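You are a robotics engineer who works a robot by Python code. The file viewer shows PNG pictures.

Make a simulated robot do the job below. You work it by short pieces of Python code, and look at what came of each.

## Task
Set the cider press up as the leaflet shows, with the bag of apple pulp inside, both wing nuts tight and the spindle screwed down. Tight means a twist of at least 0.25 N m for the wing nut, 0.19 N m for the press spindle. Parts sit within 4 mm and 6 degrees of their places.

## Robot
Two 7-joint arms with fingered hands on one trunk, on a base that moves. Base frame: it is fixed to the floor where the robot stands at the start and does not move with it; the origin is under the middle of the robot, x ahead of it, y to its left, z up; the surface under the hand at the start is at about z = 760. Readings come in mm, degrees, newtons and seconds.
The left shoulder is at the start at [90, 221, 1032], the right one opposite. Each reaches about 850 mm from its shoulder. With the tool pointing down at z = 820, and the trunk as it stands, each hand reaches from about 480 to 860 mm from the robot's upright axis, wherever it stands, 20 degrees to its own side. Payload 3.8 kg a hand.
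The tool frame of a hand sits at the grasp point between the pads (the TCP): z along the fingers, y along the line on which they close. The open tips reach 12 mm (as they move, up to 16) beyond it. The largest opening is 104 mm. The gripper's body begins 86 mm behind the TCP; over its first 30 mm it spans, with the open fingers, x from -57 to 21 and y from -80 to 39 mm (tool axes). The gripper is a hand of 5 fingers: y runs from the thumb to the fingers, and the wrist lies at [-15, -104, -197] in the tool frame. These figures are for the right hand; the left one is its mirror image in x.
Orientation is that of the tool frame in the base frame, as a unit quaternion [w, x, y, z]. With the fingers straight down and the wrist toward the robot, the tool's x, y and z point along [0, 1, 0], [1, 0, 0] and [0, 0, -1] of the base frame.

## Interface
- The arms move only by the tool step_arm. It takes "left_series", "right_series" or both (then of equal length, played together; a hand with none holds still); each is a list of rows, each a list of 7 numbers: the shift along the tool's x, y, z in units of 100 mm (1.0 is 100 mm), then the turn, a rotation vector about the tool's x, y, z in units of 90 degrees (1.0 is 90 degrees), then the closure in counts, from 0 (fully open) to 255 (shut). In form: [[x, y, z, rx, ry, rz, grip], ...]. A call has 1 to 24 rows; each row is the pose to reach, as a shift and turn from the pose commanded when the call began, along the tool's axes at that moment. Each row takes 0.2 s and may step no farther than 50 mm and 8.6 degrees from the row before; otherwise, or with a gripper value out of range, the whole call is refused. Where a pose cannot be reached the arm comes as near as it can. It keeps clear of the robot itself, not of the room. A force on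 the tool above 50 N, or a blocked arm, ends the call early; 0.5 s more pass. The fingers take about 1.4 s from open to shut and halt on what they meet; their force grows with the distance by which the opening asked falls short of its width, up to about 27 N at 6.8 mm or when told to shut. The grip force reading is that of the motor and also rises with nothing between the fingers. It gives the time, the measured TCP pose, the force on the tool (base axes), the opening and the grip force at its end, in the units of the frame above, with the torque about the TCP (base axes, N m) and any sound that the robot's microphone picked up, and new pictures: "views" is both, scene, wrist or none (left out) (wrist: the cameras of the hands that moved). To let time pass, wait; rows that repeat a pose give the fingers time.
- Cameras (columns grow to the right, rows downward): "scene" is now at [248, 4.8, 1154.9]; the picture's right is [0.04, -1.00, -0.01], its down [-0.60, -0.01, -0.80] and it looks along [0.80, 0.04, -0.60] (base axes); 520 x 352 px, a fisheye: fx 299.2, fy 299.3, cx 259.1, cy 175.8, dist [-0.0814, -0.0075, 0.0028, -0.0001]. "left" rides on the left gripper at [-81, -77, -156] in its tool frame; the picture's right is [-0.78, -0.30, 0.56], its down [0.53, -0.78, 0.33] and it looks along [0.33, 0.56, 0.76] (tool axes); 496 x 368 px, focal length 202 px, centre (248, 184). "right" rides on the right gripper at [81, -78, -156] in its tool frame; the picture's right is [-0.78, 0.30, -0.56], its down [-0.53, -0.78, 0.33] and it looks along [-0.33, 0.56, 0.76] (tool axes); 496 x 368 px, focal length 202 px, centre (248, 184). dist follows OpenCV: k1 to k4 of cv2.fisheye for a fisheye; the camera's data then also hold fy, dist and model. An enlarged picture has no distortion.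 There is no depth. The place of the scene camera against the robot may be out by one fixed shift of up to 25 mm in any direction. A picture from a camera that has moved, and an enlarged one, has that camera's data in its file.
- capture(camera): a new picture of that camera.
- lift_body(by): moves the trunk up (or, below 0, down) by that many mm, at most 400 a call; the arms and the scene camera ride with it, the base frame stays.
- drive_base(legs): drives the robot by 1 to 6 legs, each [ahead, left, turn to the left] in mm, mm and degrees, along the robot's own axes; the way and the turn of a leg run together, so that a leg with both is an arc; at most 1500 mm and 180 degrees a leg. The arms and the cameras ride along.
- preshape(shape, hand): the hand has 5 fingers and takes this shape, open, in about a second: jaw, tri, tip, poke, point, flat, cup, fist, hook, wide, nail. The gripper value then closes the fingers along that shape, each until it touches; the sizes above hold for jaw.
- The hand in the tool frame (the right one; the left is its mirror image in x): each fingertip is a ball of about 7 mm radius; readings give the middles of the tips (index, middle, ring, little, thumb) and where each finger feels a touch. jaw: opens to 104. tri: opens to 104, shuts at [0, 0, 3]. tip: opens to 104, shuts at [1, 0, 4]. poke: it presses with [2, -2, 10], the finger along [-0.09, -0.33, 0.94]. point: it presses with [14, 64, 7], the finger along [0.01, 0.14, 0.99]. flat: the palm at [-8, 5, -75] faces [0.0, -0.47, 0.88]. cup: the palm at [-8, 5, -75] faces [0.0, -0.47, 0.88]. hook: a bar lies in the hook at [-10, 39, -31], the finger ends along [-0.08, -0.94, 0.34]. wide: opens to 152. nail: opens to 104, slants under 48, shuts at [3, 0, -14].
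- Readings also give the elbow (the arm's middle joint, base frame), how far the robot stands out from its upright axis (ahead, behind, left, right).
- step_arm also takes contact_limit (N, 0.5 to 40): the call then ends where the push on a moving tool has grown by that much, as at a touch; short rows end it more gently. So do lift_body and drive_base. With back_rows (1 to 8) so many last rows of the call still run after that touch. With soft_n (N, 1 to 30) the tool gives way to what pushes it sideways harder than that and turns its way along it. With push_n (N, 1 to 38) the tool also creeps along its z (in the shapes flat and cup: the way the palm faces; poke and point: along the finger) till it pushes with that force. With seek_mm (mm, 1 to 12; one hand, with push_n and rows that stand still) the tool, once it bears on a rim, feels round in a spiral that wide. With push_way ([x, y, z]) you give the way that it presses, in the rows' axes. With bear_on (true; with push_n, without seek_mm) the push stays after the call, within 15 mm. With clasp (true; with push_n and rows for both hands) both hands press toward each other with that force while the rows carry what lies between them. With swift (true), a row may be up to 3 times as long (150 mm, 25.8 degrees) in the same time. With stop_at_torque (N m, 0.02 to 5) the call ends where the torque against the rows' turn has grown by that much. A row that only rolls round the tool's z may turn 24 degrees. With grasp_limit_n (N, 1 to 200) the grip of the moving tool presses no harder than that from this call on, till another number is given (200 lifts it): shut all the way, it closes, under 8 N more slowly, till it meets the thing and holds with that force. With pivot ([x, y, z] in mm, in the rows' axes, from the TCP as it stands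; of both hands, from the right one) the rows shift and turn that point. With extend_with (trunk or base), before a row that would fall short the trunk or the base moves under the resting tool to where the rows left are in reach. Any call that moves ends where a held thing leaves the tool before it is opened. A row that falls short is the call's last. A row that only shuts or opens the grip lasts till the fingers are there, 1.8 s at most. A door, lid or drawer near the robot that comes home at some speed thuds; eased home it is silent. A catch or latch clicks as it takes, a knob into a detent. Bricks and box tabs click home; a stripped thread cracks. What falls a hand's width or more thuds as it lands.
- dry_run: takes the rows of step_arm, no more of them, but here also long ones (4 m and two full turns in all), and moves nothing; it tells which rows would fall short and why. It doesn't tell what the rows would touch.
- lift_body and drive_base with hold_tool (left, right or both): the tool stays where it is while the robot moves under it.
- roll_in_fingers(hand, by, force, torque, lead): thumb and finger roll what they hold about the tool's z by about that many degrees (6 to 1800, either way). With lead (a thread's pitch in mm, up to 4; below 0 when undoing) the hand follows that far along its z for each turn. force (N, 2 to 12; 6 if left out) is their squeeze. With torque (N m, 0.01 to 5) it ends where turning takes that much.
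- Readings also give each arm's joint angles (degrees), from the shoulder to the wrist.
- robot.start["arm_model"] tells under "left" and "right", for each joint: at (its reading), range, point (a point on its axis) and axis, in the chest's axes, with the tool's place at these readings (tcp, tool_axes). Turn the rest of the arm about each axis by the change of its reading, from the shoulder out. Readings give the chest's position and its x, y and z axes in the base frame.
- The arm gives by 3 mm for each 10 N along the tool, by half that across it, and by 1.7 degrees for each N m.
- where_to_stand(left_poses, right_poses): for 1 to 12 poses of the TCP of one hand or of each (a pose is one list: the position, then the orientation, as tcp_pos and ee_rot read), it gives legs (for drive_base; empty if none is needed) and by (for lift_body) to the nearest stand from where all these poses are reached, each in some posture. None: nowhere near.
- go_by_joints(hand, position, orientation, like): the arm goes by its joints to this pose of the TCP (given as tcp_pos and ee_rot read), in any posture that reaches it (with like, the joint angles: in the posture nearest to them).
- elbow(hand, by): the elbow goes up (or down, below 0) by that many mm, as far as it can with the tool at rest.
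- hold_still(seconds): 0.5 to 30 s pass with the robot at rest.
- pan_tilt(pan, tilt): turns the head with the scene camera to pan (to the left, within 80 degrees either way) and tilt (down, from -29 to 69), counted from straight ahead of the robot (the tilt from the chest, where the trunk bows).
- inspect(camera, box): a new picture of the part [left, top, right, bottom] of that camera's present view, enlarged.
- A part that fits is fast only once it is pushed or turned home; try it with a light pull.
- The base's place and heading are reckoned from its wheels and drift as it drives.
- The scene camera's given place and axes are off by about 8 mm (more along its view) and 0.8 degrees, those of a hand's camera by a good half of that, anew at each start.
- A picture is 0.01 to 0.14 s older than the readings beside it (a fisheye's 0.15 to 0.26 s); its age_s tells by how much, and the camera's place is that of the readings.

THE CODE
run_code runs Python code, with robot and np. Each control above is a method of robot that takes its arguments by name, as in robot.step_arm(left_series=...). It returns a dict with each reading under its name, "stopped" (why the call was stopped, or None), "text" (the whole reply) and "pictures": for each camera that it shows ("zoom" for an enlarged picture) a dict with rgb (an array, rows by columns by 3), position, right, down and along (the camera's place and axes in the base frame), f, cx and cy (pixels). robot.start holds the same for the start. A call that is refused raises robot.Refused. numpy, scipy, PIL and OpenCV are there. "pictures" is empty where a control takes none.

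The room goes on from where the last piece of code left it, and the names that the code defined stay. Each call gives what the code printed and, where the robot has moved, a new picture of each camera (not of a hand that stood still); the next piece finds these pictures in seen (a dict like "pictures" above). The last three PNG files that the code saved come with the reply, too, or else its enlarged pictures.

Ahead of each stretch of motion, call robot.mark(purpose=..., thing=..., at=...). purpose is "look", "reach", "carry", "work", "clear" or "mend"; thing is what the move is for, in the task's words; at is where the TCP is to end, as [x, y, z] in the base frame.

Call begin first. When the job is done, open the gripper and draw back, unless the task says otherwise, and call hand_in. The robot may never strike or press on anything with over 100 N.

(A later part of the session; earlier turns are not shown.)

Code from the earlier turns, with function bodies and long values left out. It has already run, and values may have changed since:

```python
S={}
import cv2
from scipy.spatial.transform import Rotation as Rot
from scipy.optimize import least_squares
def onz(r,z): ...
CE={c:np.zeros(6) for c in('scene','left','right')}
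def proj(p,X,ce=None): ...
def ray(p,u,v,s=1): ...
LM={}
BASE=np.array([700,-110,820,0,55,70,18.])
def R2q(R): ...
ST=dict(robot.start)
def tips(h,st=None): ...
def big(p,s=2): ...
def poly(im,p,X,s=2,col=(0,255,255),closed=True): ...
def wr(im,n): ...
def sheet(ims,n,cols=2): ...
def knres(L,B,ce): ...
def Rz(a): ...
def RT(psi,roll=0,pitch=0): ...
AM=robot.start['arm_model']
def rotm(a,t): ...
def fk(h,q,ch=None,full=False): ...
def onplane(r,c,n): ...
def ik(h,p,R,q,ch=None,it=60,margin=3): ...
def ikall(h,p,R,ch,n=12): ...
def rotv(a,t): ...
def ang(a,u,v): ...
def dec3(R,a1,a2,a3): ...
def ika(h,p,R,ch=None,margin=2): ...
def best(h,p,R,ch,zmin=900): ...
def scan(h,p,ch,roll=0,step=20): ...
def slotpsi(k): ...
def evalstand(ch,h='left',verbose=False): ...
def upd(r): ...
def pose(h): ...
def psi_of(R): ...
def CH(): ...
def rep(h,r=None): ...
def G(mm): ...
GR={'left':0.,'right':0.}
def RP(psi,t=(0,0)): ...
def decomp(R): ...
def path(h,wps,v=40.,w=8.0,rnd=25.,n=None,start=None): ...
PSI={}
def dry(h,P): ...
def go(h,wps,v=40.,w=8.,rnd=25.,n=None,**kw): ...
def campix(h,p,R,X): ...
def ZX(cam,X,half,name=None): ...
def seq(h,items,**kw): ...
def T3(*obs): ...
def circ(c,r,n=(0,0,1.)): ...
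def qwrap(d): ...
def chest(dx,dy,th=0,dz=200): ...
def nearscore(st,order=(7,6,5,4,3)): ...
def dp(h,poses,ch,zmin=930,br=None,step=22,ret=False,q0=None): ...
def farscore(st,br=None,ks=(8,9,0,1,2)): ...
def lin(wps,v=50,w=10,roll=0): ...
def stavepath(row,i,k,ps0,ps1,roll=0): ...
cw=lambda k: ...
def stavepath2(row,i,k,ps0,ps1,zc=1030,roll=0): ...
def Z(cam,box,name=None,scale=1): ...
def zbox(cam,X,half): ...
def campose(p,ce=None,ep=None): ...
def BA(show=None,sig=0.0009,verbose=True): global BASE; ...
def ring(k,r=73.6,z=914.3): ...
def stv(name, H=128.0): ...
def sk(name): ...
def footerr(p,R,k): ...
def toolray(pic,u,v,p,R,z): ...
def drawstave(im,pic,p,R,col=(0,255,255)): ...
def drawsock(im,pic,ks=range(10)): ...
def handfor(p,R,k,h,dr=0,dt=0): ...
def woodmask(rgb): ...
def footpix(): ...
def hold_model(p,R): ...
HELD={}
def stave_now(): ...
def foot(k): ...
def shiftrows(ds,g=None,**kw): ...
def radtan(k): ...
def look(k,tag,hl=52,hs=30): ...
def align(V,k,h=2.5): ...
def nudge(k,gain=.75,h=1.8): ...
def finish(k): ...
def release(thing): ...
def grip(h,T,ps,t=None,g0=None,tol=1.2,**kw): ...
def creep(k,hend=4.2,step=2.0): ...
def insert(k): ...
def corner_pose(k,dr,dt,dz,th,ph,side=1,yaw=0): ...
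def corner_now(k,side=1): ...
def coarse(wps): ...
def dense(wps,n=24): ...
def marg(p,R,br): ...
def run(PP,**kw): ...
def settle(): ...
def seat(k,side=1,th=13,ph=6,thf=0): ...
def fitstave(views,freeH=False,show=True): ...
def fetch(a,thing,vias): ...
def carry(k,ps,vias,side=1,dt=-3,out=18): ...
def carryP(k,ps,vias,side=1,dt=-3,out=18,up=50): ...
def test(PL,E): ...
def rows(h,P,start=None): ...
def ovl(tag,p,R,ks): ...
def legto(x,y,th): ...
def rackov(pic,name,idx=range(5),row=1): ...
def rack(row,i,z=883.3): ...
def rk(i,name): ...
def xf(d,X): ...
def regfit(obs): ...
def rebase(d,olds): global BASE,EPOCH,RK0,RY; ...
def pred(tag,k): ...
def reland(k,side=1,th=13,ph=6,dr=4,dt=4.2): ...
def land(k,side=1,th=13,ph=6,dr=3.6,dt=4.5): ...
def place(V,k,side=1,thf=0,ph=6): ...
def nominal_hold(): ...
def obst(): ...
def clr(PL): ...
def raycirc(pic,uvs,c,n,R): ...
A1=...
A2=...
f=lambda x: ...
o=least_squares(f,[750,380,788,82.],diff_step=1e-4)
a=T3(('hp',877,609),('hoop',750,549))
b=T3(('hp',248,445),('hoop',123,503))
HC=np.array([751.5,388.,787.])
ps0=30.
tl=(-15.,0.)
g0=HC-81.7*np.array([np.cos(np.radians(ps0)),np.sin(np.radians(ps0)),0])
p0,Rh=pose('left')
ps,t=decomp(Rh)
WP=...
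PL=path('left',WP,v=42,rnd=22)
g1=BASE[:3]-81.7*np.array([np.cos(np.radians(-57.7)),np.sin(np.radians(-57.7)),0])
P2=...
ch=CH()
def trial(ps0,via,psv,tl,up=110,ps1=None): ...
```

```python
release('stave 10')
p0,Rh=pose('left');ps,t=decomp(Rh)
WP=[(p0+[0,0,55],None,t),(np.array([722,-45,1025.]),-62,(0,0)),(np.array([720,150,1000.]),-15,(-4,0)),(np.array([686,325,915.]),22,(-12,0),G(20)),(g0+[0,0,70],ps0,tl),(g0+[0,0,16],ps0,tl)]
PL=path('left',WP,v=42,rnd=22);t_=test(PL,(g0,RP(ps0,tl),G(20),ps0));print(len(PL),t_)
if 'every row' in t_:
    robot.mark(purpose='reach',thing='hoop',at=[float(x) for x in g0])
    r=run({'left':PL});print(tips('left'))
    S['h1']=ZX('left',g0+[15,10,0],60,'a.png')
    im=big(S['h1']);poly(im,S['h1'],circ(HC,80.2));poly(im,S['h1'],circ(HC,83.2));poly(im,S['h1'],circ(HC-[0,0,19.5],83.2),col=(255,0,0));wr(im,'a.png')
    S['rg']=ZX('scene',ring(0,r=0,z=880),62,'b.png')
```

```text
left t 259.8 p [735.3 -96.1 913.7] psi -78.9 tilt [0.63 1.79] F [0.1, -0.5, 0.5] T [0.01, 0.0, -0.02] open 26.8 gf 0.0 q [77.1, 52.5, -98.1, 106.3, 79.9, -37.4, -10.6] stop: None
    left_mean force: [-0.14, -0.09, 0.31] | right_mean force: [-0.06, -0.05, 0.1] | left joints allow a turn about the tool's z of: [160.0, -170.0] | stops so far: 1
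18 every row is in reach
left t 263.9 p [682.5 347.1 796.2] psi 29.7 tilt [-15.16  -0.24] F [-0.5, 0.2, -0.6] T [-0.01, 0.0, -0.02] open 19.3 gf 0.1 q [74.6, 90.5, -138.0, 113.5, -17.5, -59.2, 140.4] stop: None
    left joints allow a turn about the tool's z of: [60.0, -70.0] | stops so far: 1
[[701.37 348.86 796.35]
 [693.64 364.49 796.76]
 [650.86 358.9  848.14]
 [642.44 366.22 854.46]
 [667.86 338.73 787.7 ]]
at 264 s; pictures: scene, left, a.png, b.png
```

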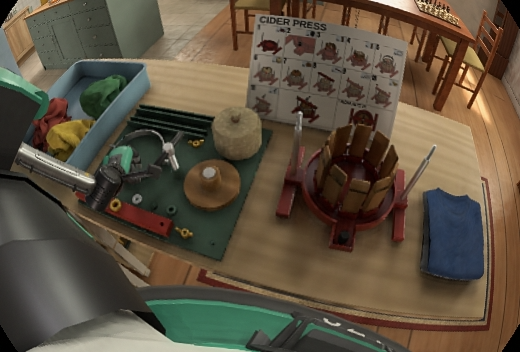

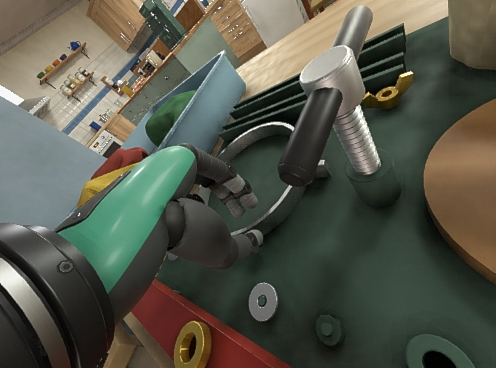

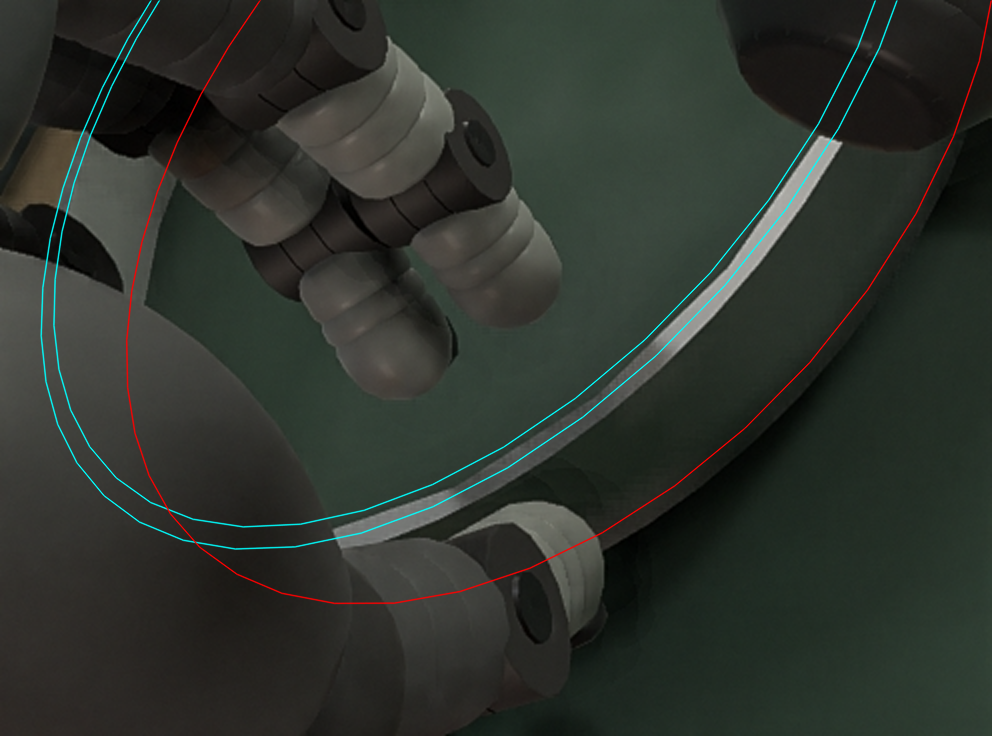

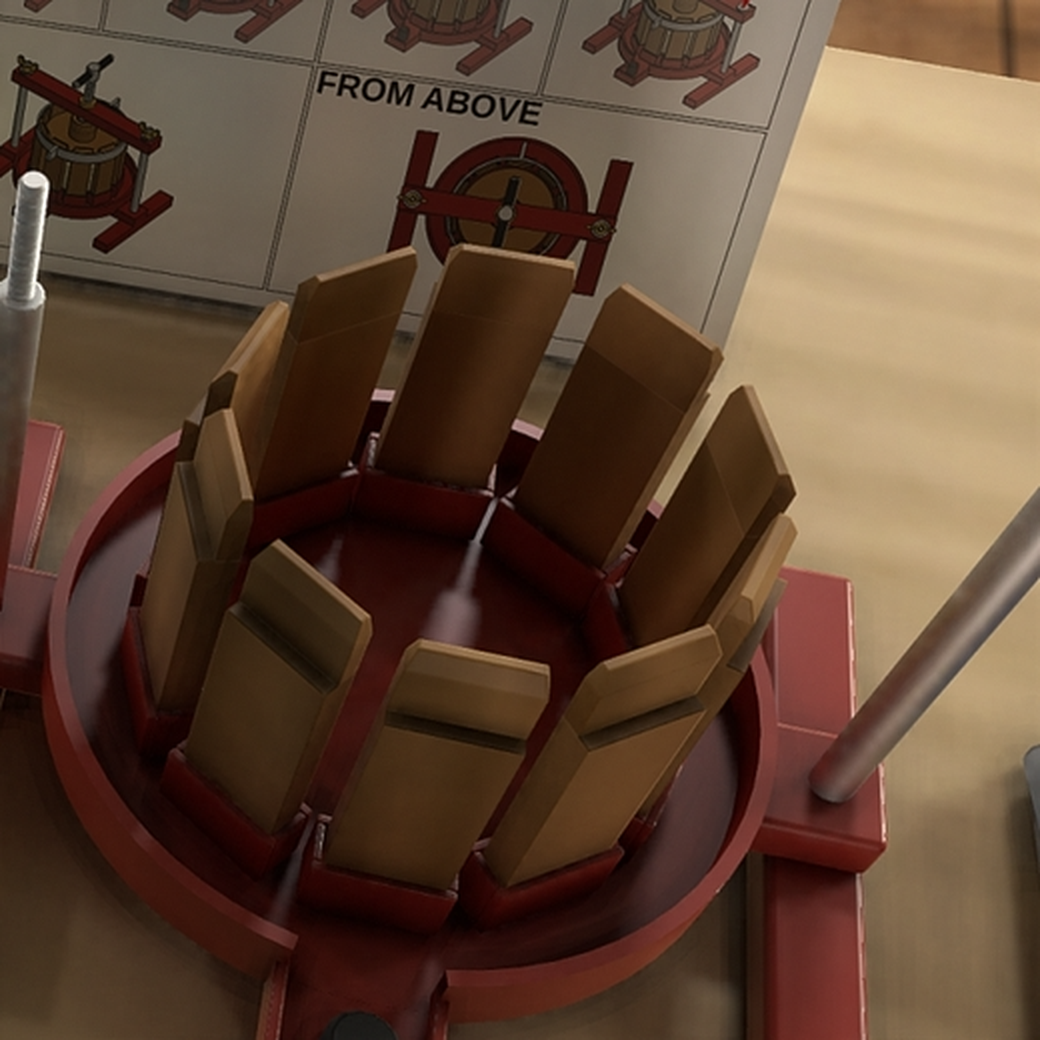

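```python
u=np.array([np.cos(np.radians(ps0)),np.sin(np.radians(ps0)),0]);g0=g0-0.8*u
r=seq('left',[(g0+[0,0,z],ps0,tl,G(18)) for z in(9,4,0)],contact_limit=3)
r=upd(robot.step_arm(left_series=[[0,0,0,0,0,0,255.]],grasp_limit_n=200));GR['left']=255.;rep('left',r);print(tips('left'))
if ST['left_grip_force']>15:
    robot.mark(purpose='carry',thing='hoop',at=[float(x) for x in g1])
    r=shiftrows([[0,0,z] for z in(4,12,22,32,38)]);settle();print(ST['left_force'],ST['left_ft_torque'],ST['left_touch'] if 'left_touch' in ST else '')
    S['h2s']=ZX('scene',HC+[0,0,30],50,'b.png');S['h2l']=ZX('left',HC+[0,0,30],110,'a.png')
```

```text
left t 265.3 p [679.7 346.  787.1] psi 30.0 tilt [-15.09  -0.18] F [0.6, 0.1, 1.2] T [-0.04, -0.02, 0.0] open 17.5 gf 0.1 q [73.1, 88.0, -138.5, 112.1, -17.7, -60.5, 143.3] stop: stopped in row 3 (left hand): the force on the tool changed by as much as was asked; the commanded pose now lies on the row's line, as far along as the tool got
    left_touch: [-, -, -, -, [-3.0, -20.0, 12.0]] | left joints allow a turn about the tool's z of: [60.0, -60.0] | stops so far: 1 | stopped in row 3 (left hand): the force on the tool changed by as much as was asked; the commanded pose now lies on the row's line, as far along as the tool got
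left t 267.9 p [679.8 346.3 786. ] psi 30.0 tilt [-14.47  -0.01] F [0.0, -1.0, -0.2] T [-0.02, 0.04, -0.04] open 0.2 gf 26.4 q [73.3, 88.1, -138.3, 112.1, -17.0, -59.9, 142.5] stop: None
    left_mean force: [0.15, 0.13, 0.22] | left_touch: [[-8.7, 0.8, 2.9], [10.3, 1.4, 3.0], -, -, [-1.4, -2.6, 3.9]] | right_mean force: [-0.07, 0.03, -0.06] | left joints allow a turn about the tool's z of: [60.0, -60.0] | stops so far: 1
[[688.7  342.66 784.01]
 [680.42 357.28 783.84]
 [648.62 357.52 847.3 ]
 [641.59 366.63 851.65]
 [676.16 341.89 781.93]]
left t 269.6 p [679.4 346.1 823. ] psi 30.1 tilt [-14.5    0.13] F [-0.5, 0.5, -2.0] T [-0.1, 0.15, 0.04] open 0.2 gf 27.0 q [72.1, 96.2, -131.6, 118.6, -15.1, -58.6, 133.7] stop: None
    left_touch: [[-11.0, 4.5, -0.2], [10.0, 1.6, 2.3], -, -, [-2.7, -2.5, 3.9]] | left joints allow a turn about the tool's z of: [60.0, -70.0] | stops so far: 1
[0.3, 0.1, -2.9] [-0.08, 0.14, -0.01] [[-10.8, 4.1, 0.4], [10.2, 2.5, 2.8], None, None, [-1.7, -1.6, 4.1]]
at 270 s; pictures: scene, left, b.png, a.png
```

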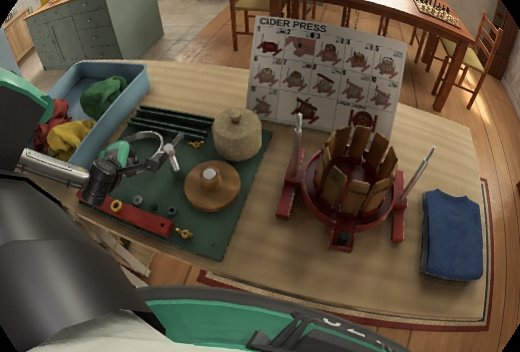

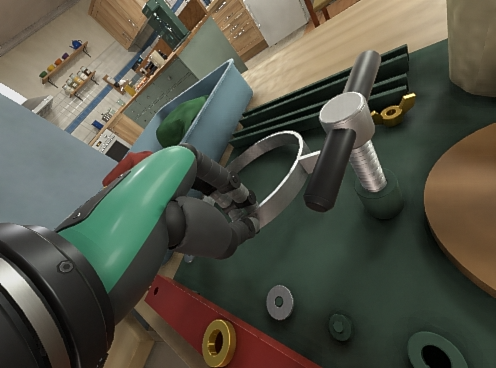

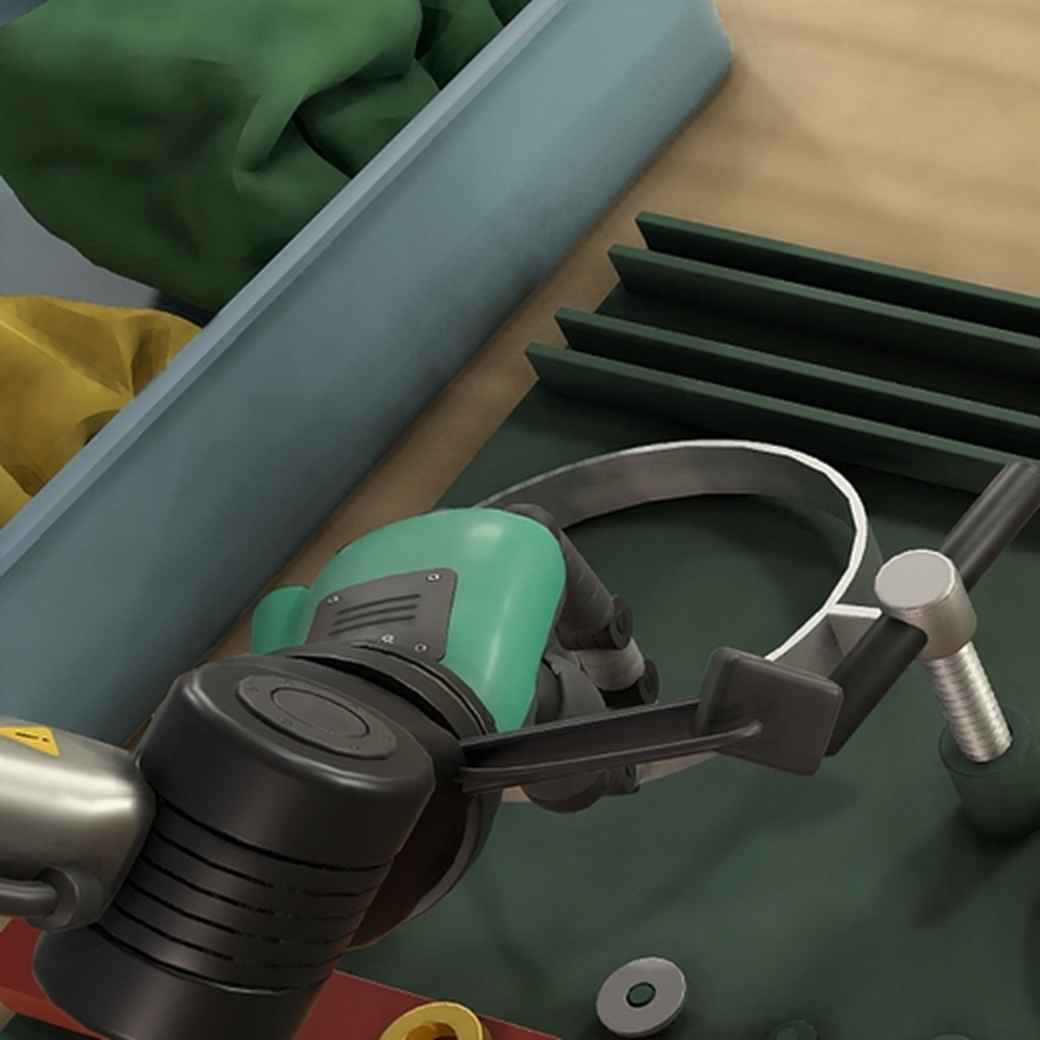

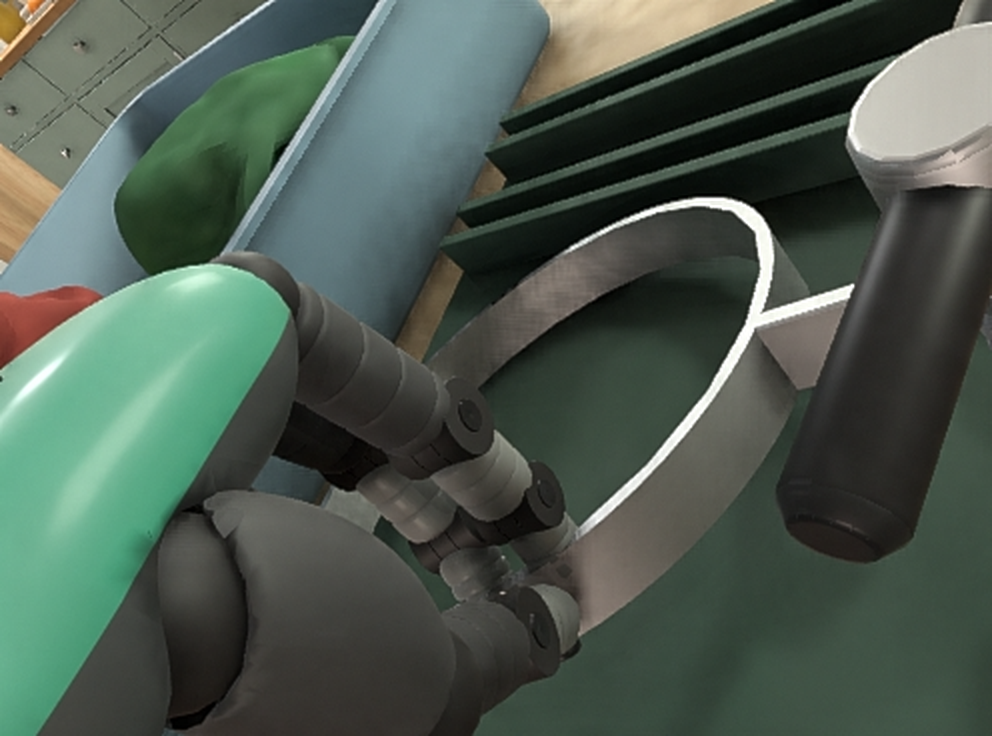

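```python
def fithoop(views,c0,n0=(0,0,1.),R=81.9,prior=True):
    p0,Rh=pose('left')
    def f(x):
        n=np.array([x[3],x[4],1.]);n/=np.linalg.norm(n);r=[]
        for j,(pic,uv,sk_) in enumerate(views):
            d=x[5+6*j:11+6*j];q=dict(pic);cam=pic['cam'];old=CE[cam].copy();CE[cam]=old+d
            try:
                r+=[raycirc(pic,uv,x[:3],n,R)/2.,d[:3]/.8,d[3:]/.002]
                if sk_: r.append(((proj(pic,np.array([a for a,_ in sk_]))*2-np.array([b for _,b in sk_]))/2.).ravel())
            finally: CE[cam]=old
        if prior:
            v=p0-x[:3];h=v@n;r.append([(np.linalg.norm(v-h*n)-R)/1.5])
        return np.concatenate(r)
    x0=np.r_[c0,n0[0],n0[1],np.zeros(6*len(views))]+1e-3*0
    sc=np.r_[1,1,1,.01,.01,np.tile([1,1,1,.002,.002,.002],len(views))]
    o=least_squares(lambda y:f(x0+(y-1)*sc),np.ones(len(x0)),diff_step=1e-2);x=x0+(o.x-1)*sc
    n=np.array([x[3],x[4],1.]);n/=np.linalg.norm(n);print('hoop top centre',x[:3],'n',n.round(3),'tilt',np.degrees(np.arccos(n[2])),'rms',np.sqrt(np.mean(o.fun**2)),'in tool c',Rh.T@(x[:3]-p0),'n',(Rh.T@n).round(3),'TCP below top',-(p0-x[:3])@n)
    return x[:3],n
Vh=[(S['h2s'],[(490,502),(550,473),(620,452),(700,442),(770,449),(820,466),(850,492),(862,530),(853,570),(830,607),(800,635),(770,656)],None),
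    (S['h2l'],[(570,247),(620,221),(680,204),(720,202),(750,215),(766,245),(766,280),(753,322),(720,378),(680,430),(630,487),(580,535)],None)]
c,n=fithoop(Vh,HC+[0,0,25])
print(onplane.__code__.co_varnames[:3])
for pic,uv in [(S['h2s'],(880,614)),(S['h2l'],(850,291))]:
    o_,d_=ray(pic,*uv,2);X=o_+d_*((c-o_)@n)/(d_@n);print(X,np.linalg.norm(X-c),np.degrees(np.arctan2(*(X-c)[1::-1])))
print('lowest',c[2]-82*np.hypot(n[0],n[1])-20)
```

```text
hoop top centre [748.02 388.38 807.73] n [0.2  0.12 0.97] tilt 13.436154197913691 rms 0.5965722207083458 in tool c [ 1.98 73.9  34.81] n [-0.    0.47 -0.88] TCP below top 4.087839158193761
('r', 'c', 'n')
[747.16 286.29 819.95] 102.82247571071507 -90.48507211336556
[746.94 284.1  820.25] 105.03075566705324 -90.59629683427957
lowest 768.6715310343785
at 270 s; pictures: none, as the robot has not moved
```

```python
p0,Rh=pose('left')
r=seq('left',[(p0+[0,0,z],30,(t_,0),255.) for z,t_ in[(2,-16),(6,-19),(11,-22),(15,-24),(17,-25)]])
settle();S['h3l']=ZX('left',HC+[0,0,45],110);a=S['h3l']
r=upd(robot.hold_still(seconds=2.5));print([l for l in r['text'].split('\n') if 'left' in l and('force' in l or 'torque' in l or 'touch' in l or 'tips' in l)])
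S['h4l']=ZX('left',HC+[0,0,45],110,'a.png');S['h4s']=ZX('scene',HC+[0,0,45],50,'b.png')
d=np.abs(S['h4l']['rgb'].astype(int)-a['rgb'].astype(int)).sum(2);wr(cv2.resize(np.clip(d,0,255).astype('uint8'),None,fx=2,fy=2),'c.png')
```

```text
left t 271.4 p [677.5 346.4 841.7] psi 30.2 tilt [-24.81  -0.26] F [0.0, -0.1, -3.2] T [-0.11, 0.2, 0.01] open 0.2 gf 27.1 q [69.8, 94.1, -134.4, 120.3, -25.9, -70.9, 141.6] stop: None
    left_touch: [[-10.4, 3.1, -1.0], [9.4, 2.8, 3.1], -, -, [-1.1, -1.9, 4.0]] | left joints allow a turn about the tool's z of: [80.0, -50.0] | stops so far: 1
['left_force: [0.7, 0.1, -3.7]', 'left_mean force: [-0.14, -0.08, -2.84]', 'left_ft_torque: [-0.07, 0.21, -0.02]', 'left_grip_force: 27.0', 'left_fingertips: [[-8.2, 5.4, 4.3], [7.9, 7.3, 4.8], [25.2, -3.4, -65.8], [36.7, -6.4, -71.0], [-0.2, -6.5, 2.0]]', 'left_touch: [[-9.0, 4.1, -0.5], [9.1, 2.8, 2.5], -, -, [0.4, -2.8, 3.7]]']
at 274 s; pictures: scene, left, a.png, b.png, c.png
```

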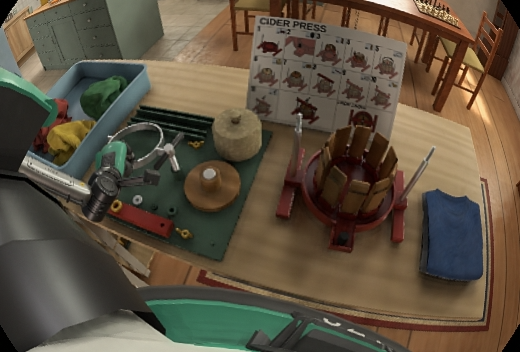

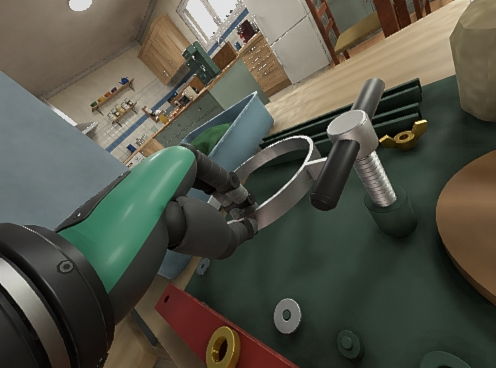

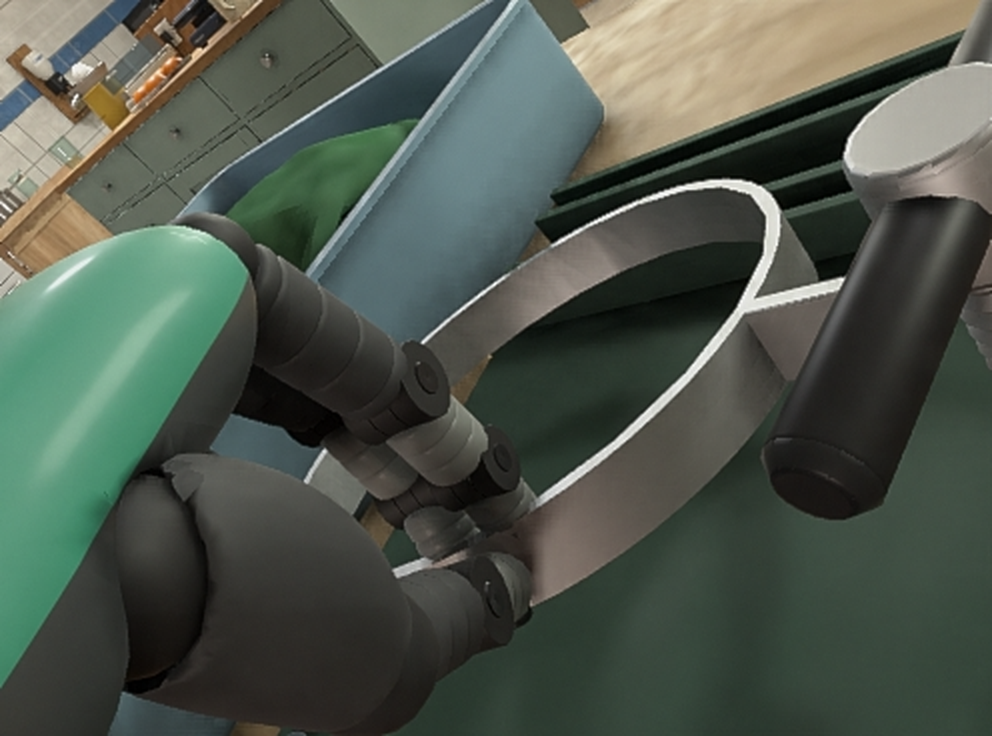

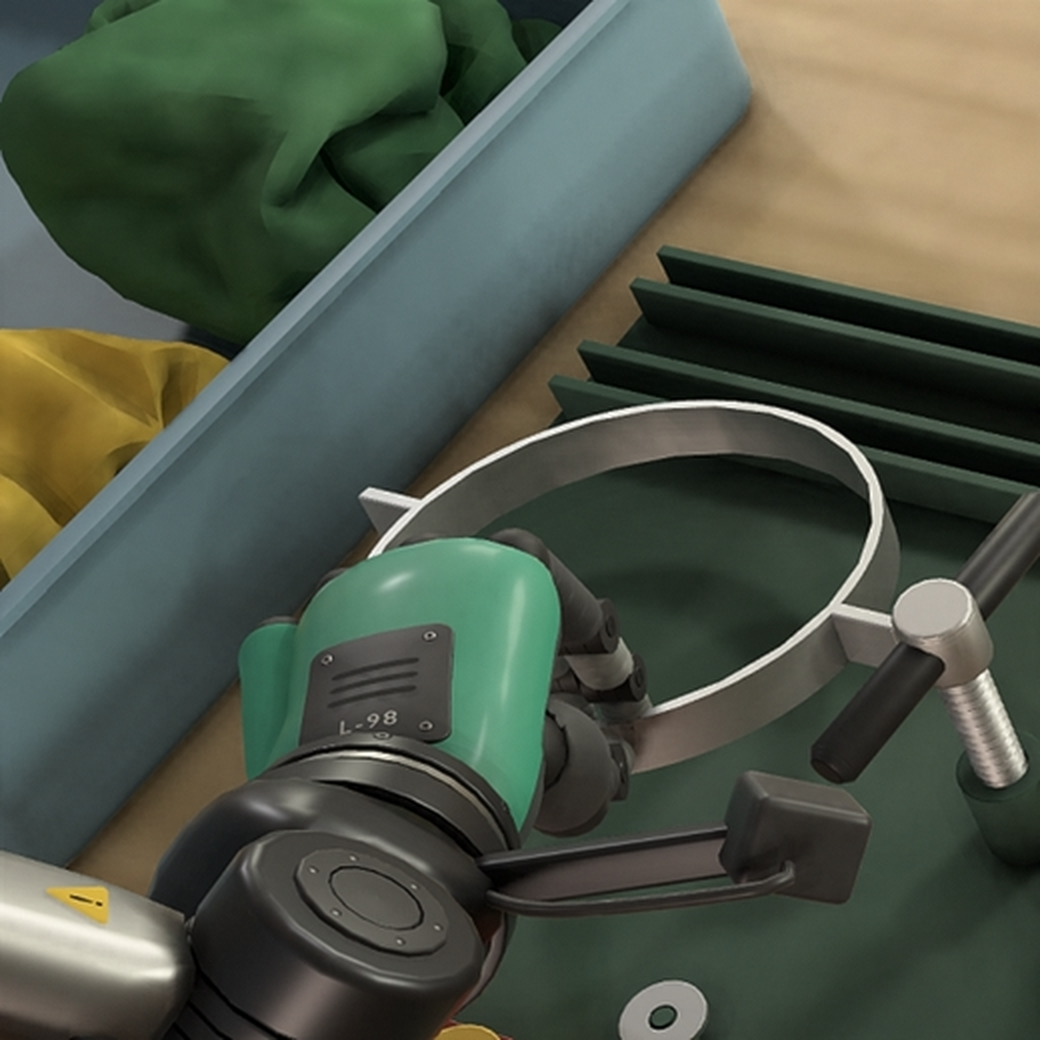

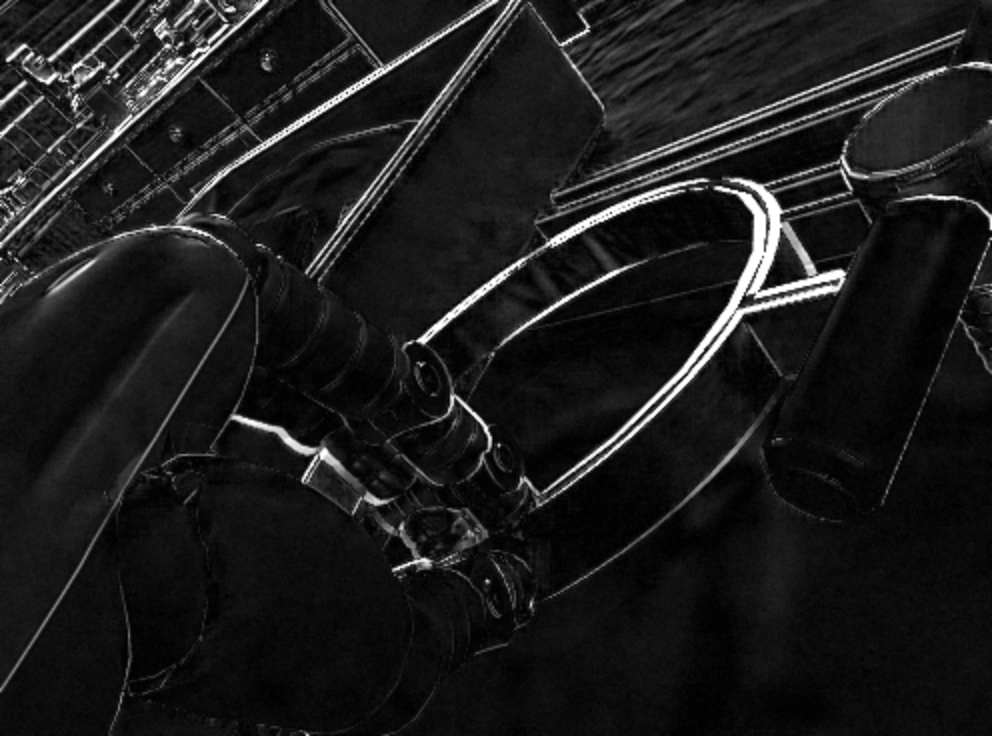

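```python
Vh=[(S['h4s'],[(372,553),(415,505),(470,467),(550,431),(620,411),(700,403),(770,411),(825,433),(862,465),(878,510),(868,555),(838,601),(790,645),(730,681),(660,710)],None),
    (S['h4l'],[(428,341),(480,297),(550,248),(620,210),(690,187),(735,185),(762,200),(773,230),(764,270),(742,308),(700,360),(640,420),(590,462),(540,501)],None)]
c,n=fithoop(Vh,HC+[0,0,45])
for pic,uv in [(S['h4s'],(892,621)),(S['h4s'],(364,492)),(S['h4l'],(842,284))]:
    o_,d_=ray(pic,*uv,2);X=o_+d_*((c-o_)@n)/(d_@n);print(X,np.linalg.norm(X-c),np.degrees(np.arctan2(*(X-c)[1::-1])))
print('tips below top',[round(-(t-c)@n,1) for t in tips('left')])
sheet([big(S['h3l'])[380:640,400:660].repeat(2,0).repeat(2,1),big(S['h4l'])[380:640,400:660].repeat(2,0).repeat(2,1)],'c.png')
S['h4z']=ZX('left',pose('left')[0],32,'a.png')
```

```text
hoop top centre [751.28 383.07 832.49] n [0.15 0.05 0.99] tilt 9.334624791537273 rms 0.47339058211420887 in tool c [-5.1  70.46 42.88] n [-0.04  0.56 -0.83] TCP below top 4.074245460382491
[741.25 279.37 839.21] 104.39974820465298 -95.52386828368435
[765.05 485.27 825.26] 103.37540559607282 82.32954372909201
[738.23 278.6  839.73] 105.53032702867749 -97.12256328737082
tips below top [np.float64(4.3), np.float64(4.3), np.float64(-47.6), np.float64(-49.7), np.float64(9.4)]
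at 274 s; pictures: c.png, a.png
```

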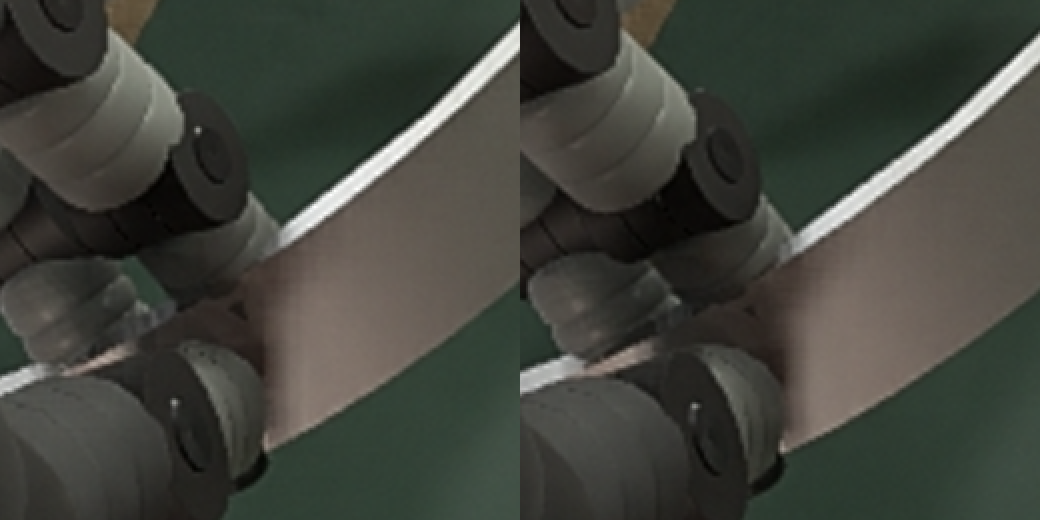

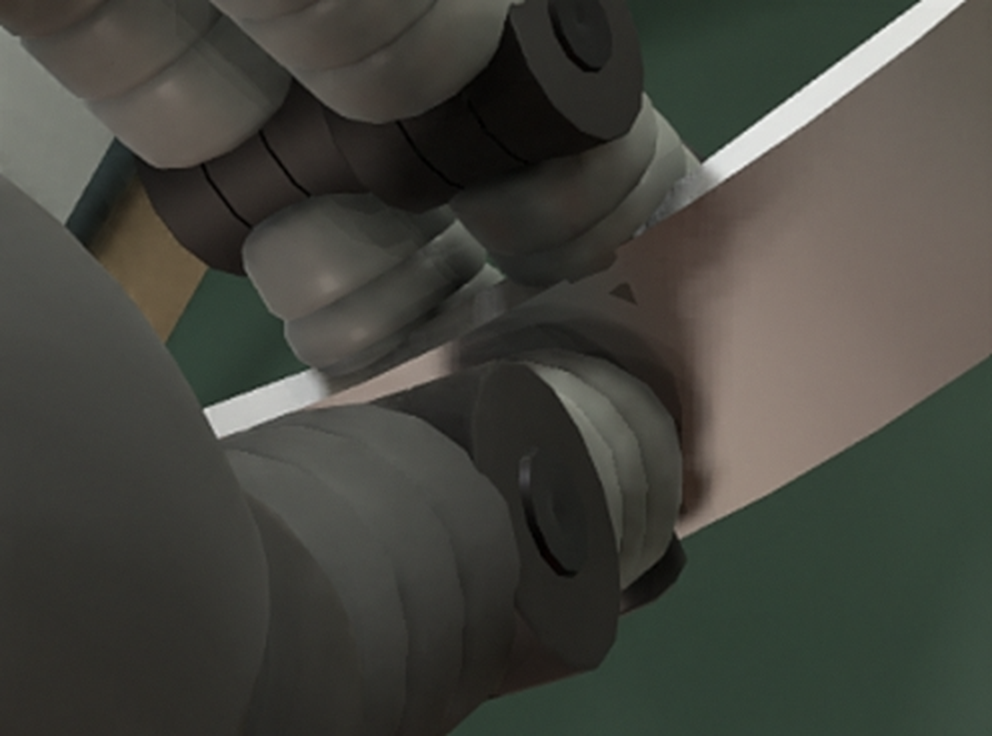

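```python
def set_hoop(c,n,lug_az):
    p0,Rh=pose('left');l=np.array([np.cos(np.radians(lug_az)),np.sin(np.radians(lug_az)),0]);l[2]=-(l@n)/n[2];l/=np.linalg.norm(l)
    HELD['p']=Rh.T@(c-p0);HELD['R']=Rh.T@np.stack([l,np.cross(n,l),n],1)
def hoop_now(P=None):
    p0,Rh=P or pose('left');return p0+Rh@HELD['p'],Rh@HELD['R']
def hoop_pose(c,tilt,az=None):
    """hand pose: hoop top centre at c, side opposite the grip lower by tilt"""
    az=np.degrees(BASE[3]) if az is None else az
    Rw=Rz(az);g=-(HELD['R'].T@HELD['p']);g[2]=0;g=Rw@g/np.linalg.norm(g)
    Rw=Rot.from_rotvec(np.radians(tilt)*np.cross(g,[0,0,1.])).as_matrix()@Rw
    Rh=Rw@HELD['R'].T;a,t=decomp(Rh);return (np.array(c)-Rh@HELD['p'],Rh,255.,a)
set_hoop(c,n,83.3)
A=hoop_pose(np.r_[BASE[:2],966],7.5);tA=decomp(A[1])[1];print(A[0],A[3],tA,hoop_now(A[:2])[1][:,2])
E=hoop_pose(np.r_[BASE[:2],927],6.5)
p0,_=pose('left')
PL=path('left',[(p0+[3,3,105],30,(-25,0)),(np.array([770,170,1052.]),-32,tA),(A[0]+[0,0,88],A[3],tA),(A[0],A[3],tA)],v=33,w=6.5,rnd=32)
print(len(PL),test(PL,E))
th=np.linspace(0,2*np.pi,60);HPT=np.r_[np.c_[84*np.cos(th),84*np.sin(th),0*th-20],np.c_[80*np.cos(th),80*np.sin(th),0*th],[[105,0,-20],[-105,0,-20],[105,0,0],[-105,0,0]]]
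def cyl(X,c,r,top): 
    h=np.maximum(np.hypot(X[:,0]-c[0],X[:,1]-c[1])-r,0);return np.hypot(h,np.maximum(X[:,2]-top,0)).min()
for q in PL:
    cc,RR=hoop_now(q[:2]);X=cc+HPT@RR.T
    print(q[0].round(),round(q[3]),[round(v) for v in(cyl(X,LM['postLtop'],7,989),min(cyl(X,(x,247),10,880) for x in range(676,765,8)),cyl(X,LM['knot'],60,884),cyl(X,BASE,78,925))])
```

```text
[716.13 -94.11 972.73] -54.45309280031957 [-26.53  -1.8 ] [ 0.07 -0.11  0.99]
25 every row is in reach
[678. 347. 857.] 30 [302, 22, 125, 365]
[679. 348. 888.] 30 [303, 22, 125, 366]
[680. 348. 920.] 30 [303, 29, 127, 367]
[684. 343. 946.] 28 [296, 47, 125, 359]
[692. 327. 960.] 22 [275, 54, 105, 339]
[701. 309. 971.] 16 [251, 63, 85, 316]
[710. 290. 982.] 9 [228, 79, 74, 294]
[720. 271. 992.] 3 [207, 95, 74, 275]
[ 729.  253. 1003.] -3 [185, 107, 81, 253]
[ 738.  234. 1014.] -10 [159, 118, 91, 230]
[ 747.  216. 1025.] -16 [134, 128, 102, 209]
[ 757.  197. 1036.] -23 [112, 140, 114, 189]
[ 765.  178. 1046.] -29 [91, 154, 125, 172]
[ 766.  152. 1052.] -33 [66, 168, 133, 150]
[ 760.  121. 1054.] -36 [42, 182, 137, 125]
[ 753.   89. 1055.] -39 [37, 200, 140, 107]
[ 747.   57. 1056.] -42 [50, 223, 145, 97]
[ 740.   25. 1057.] -44 [68, 248, 153, 95]
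[ 734.   -7. 1058.] -47 [62, 275, 165, 95]
[ 727.  -39. 1059.] -50 [53, 304, 183, 96]
[ 721.  -71. 1059.] -52 [56, 333, 204, 97]
[ 717.  -91. 1048.] -54 [57, 347, 212, 85]
[ 716.  -94. 1019.] -54 [45, 338, 196, 56]
[716. -94. 989.] -54 [43, 329, 180, 26]
[716. -94. 973.] -54 [43, 325, 173, 11]
at 274 s; pictures: scene
```

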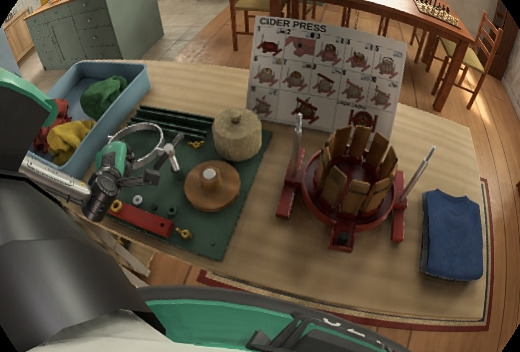

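```python
A=hoop_pose(np.r_[BASE[:2],972],7.)
tA=decomp(A[1])[1]
PL=path('left',[(p0+[3,6,105],30,(-25.5,0)),(np.array([770,170,1054.]),-32,tA),(A[0]+[0,0,84],A[3],tA),(A[0],A[3],tA)],v=33,w=6.5,rnd=32,n=24)
robot.mark(purpose='carry',thing='hoop',at=[float(x) for x in E[0]])
r=run({'left':PL});settle()
def hooplook(tag):
    S[tag+'s']=ZX('scene',np.r_[BASE[:2],925],66);S[tag+'l']=ZX('left',np.r_[BASE[:2],925],105)
    cc,RR=hoop_now()
    for k,nm in(('s','b.png'),('l','a.png')):
        pic=S[tag+k];im=big(pic);poly(im,pic,circ(cc,81.9,RR[:,2]))
        for s_ in(1,-1): poly(im,pic,[cc+RR[:,0]*s_*82,cc+RR[:,0]*s_*105],closed=False)
        wr(im,nm)
hooplook('h5')
```

```text
left t 279.8 p [717.4 -94.9 977.2] psi -54.2 tilt [-26.84  -1.5 ] F [-0.2, -0.1, -2.3] T [0.18, 0.13, 0.01] open 0.2 gf 27.0 q [10.6, 56.9, -34.6, 128.2, 33.9, -31.1, 19.8] stop: None
    left_touch: [[-9.6, 3.9, 0.1], [9.4, 3.5, 2.4], -, -, [0.1, -2.6, 4.3]] | left joints allow a turn about the tool's z of: [20.0, -100.0] | stops so far: 1
at 280 s; pictures: scene, left, b.png, a.png
```

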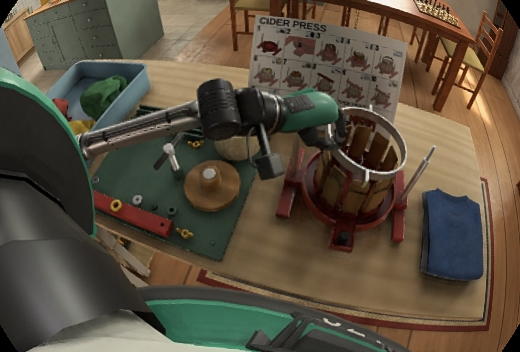

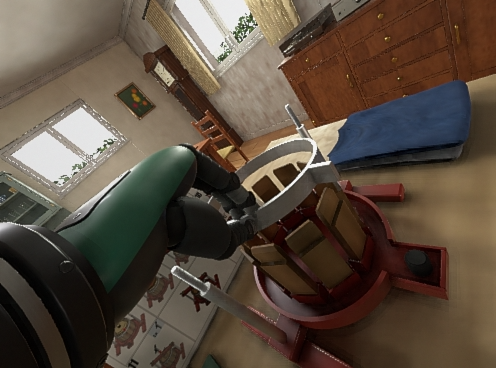

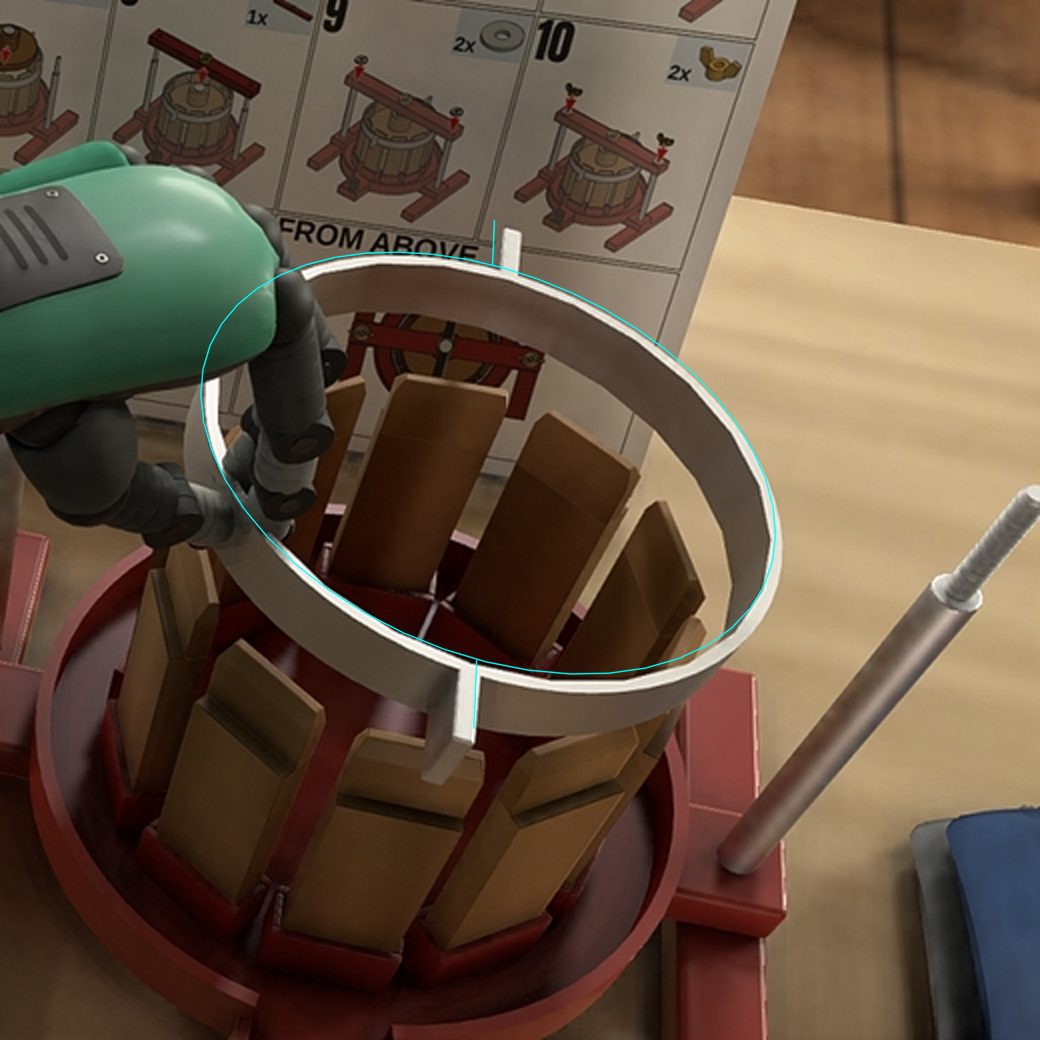

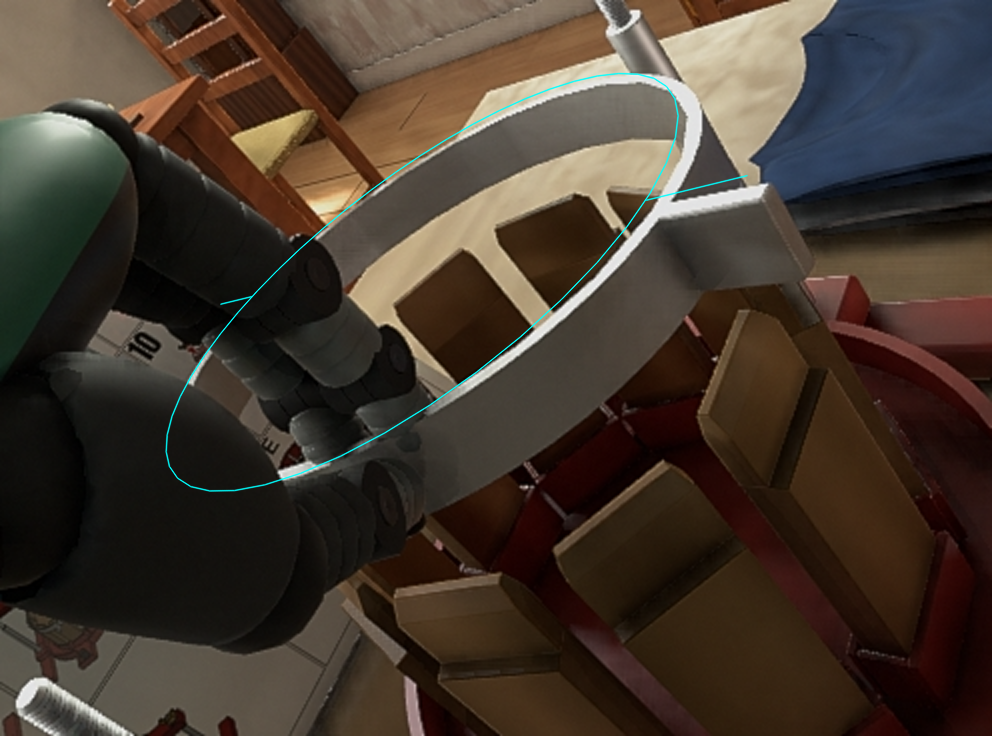

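```python
def top(k,s): return ring(k,z=913.5)+RT(slotpsi(k))@np.array([s*16.,2.5,-11])
for nme,ks in(('h5s',(0,9,4,5)),('h5l',(3,4,5))):
    for k in ks: print(nme,k,(proj(S[nme],top(k,1))*2).round(),(proj(S[nme],top(k,-1))*2).round())
print(ST['left_elbow'])
Vh=[(S['h5s'],[(302,275),(340,264),(400,260),(450,264),(510,277),(580,305),(650,346),(710,401),(752,465),(774,530),(771,585),(745,630),(700,665),(640,683),(570,687),(520,680),(466,666),(410,645),(350,612),(290,558),(214,440),(210,390)],None),
    (S['h5l'],[(320,235),(370,196),(450,146),(530,105),(590,84),(640,78),(675,88),(693,115),(690,155),(665,205),(620,255),(560,312),(500,366),(440,405),(285,474),(192,380)],None)]
c,n=fithoop(Vh,hoop_now()[0])
for pic,uv in [(S['h5s'],(464,739)),(S['h5s'],(512,231)),(S['h5l'],(768,190))]:
    o_,d_=ray(pic,*uv,2);X=o_+d_*((c-o_)@n)/(d_@n);print(X,np.linalg.norm(X-c),np.degrees(np.arctan2(*(X-c)[1::-1])))
```

```text
h5s 0 [502. 394.] [401. 377.]
h5s 9 [626. 468.] [543. 410.]
h5s 4 [236. 638.] [318. 707.]
h5s 5 [362. 728.] [478. 752.]
h5l 3 [395. 593.] [500. 577.]
h5l 4 [550. 553.] [659. 465.]
h5l 5 [694. 419.] [736. 314.]
[464.6, 353.5, 1103.4]
hoop top centre [ 759.21 -166.88  968.13] n [ 0.05 -0.14  0.99] tilt 8.378713940692805 rms 0.6393513433659929 in tool c [-7.08 69.92 45.58] n [-0.06  0.57 -0.82] TCP below top 2.801594424121033
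[ 654.41 -160.5   974.52] 105.18851853899122 176.51714291084085
[ 863.68 -174.31  961.62] 104.92677501988378 -4.068222349487931
[ 652.76 -160.53  974.6 ] 106.84308752155245 176.58768203478124
at 280 s; pictures: none, as the robot has not moved
```

```python
set_hoop(c,n,-3.7)
def hp(z,tilt=6.8):
    A=hoop_pose(np.r_[BASE[:2],z],tilt);nn=hoop_now(A[:2])[1][:,2];return hoop_pose(np.r_[BASE[:2]+22*nn[:2]+[.4,-.6],z],tilt)
PL=[hp(z) for z in [964,960,956.5,953,950,947,944,941,938,935,932,929,926,923,920]]
print(PL[0][0],PL[-1][0],test(PL,PL[-1]))
r=run({'left':PL},contact_limit=4);print(hoop_now()[0]);hooplook('h6')
```

```text
[716.64 -96.42 971.13] [716.64 -96.42 927.13] every row is in reach
left t 283.8 p [714.4 -96.3 934.9] psi -51.5 tilt [-28.14  -3.33] F [-0.6, -0.4, -2.0] T [0.18, 0.09, 0.03] open 0.2 gf 26.8 q [5.2, 52.6, -35.0, 123.1, 27.6, -25.1, 20.3] stop: stopped in row 15 (left hand): the force on the tool changed by as much as was asked; the commanded pose now lies on the row's line, as far along as the tool got
    left_touch: [[-9.4, 2.6, -0.1], [9.2, 2.6, 3.9], -, -, [-1.5, -3.5, 3.6]] | left joints allow a turn about the tool's z of: [20.0, -70.0] | stops so far: 1 | stopped in row 15 (left hand): the force on the tool changed by as much as was asked; the commanded pose now lies on the row's line, as far along as the tool got
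[ 758.38 -167.26  928.13]
at 284 s; pictures: scene, left, b.png, a.png
```

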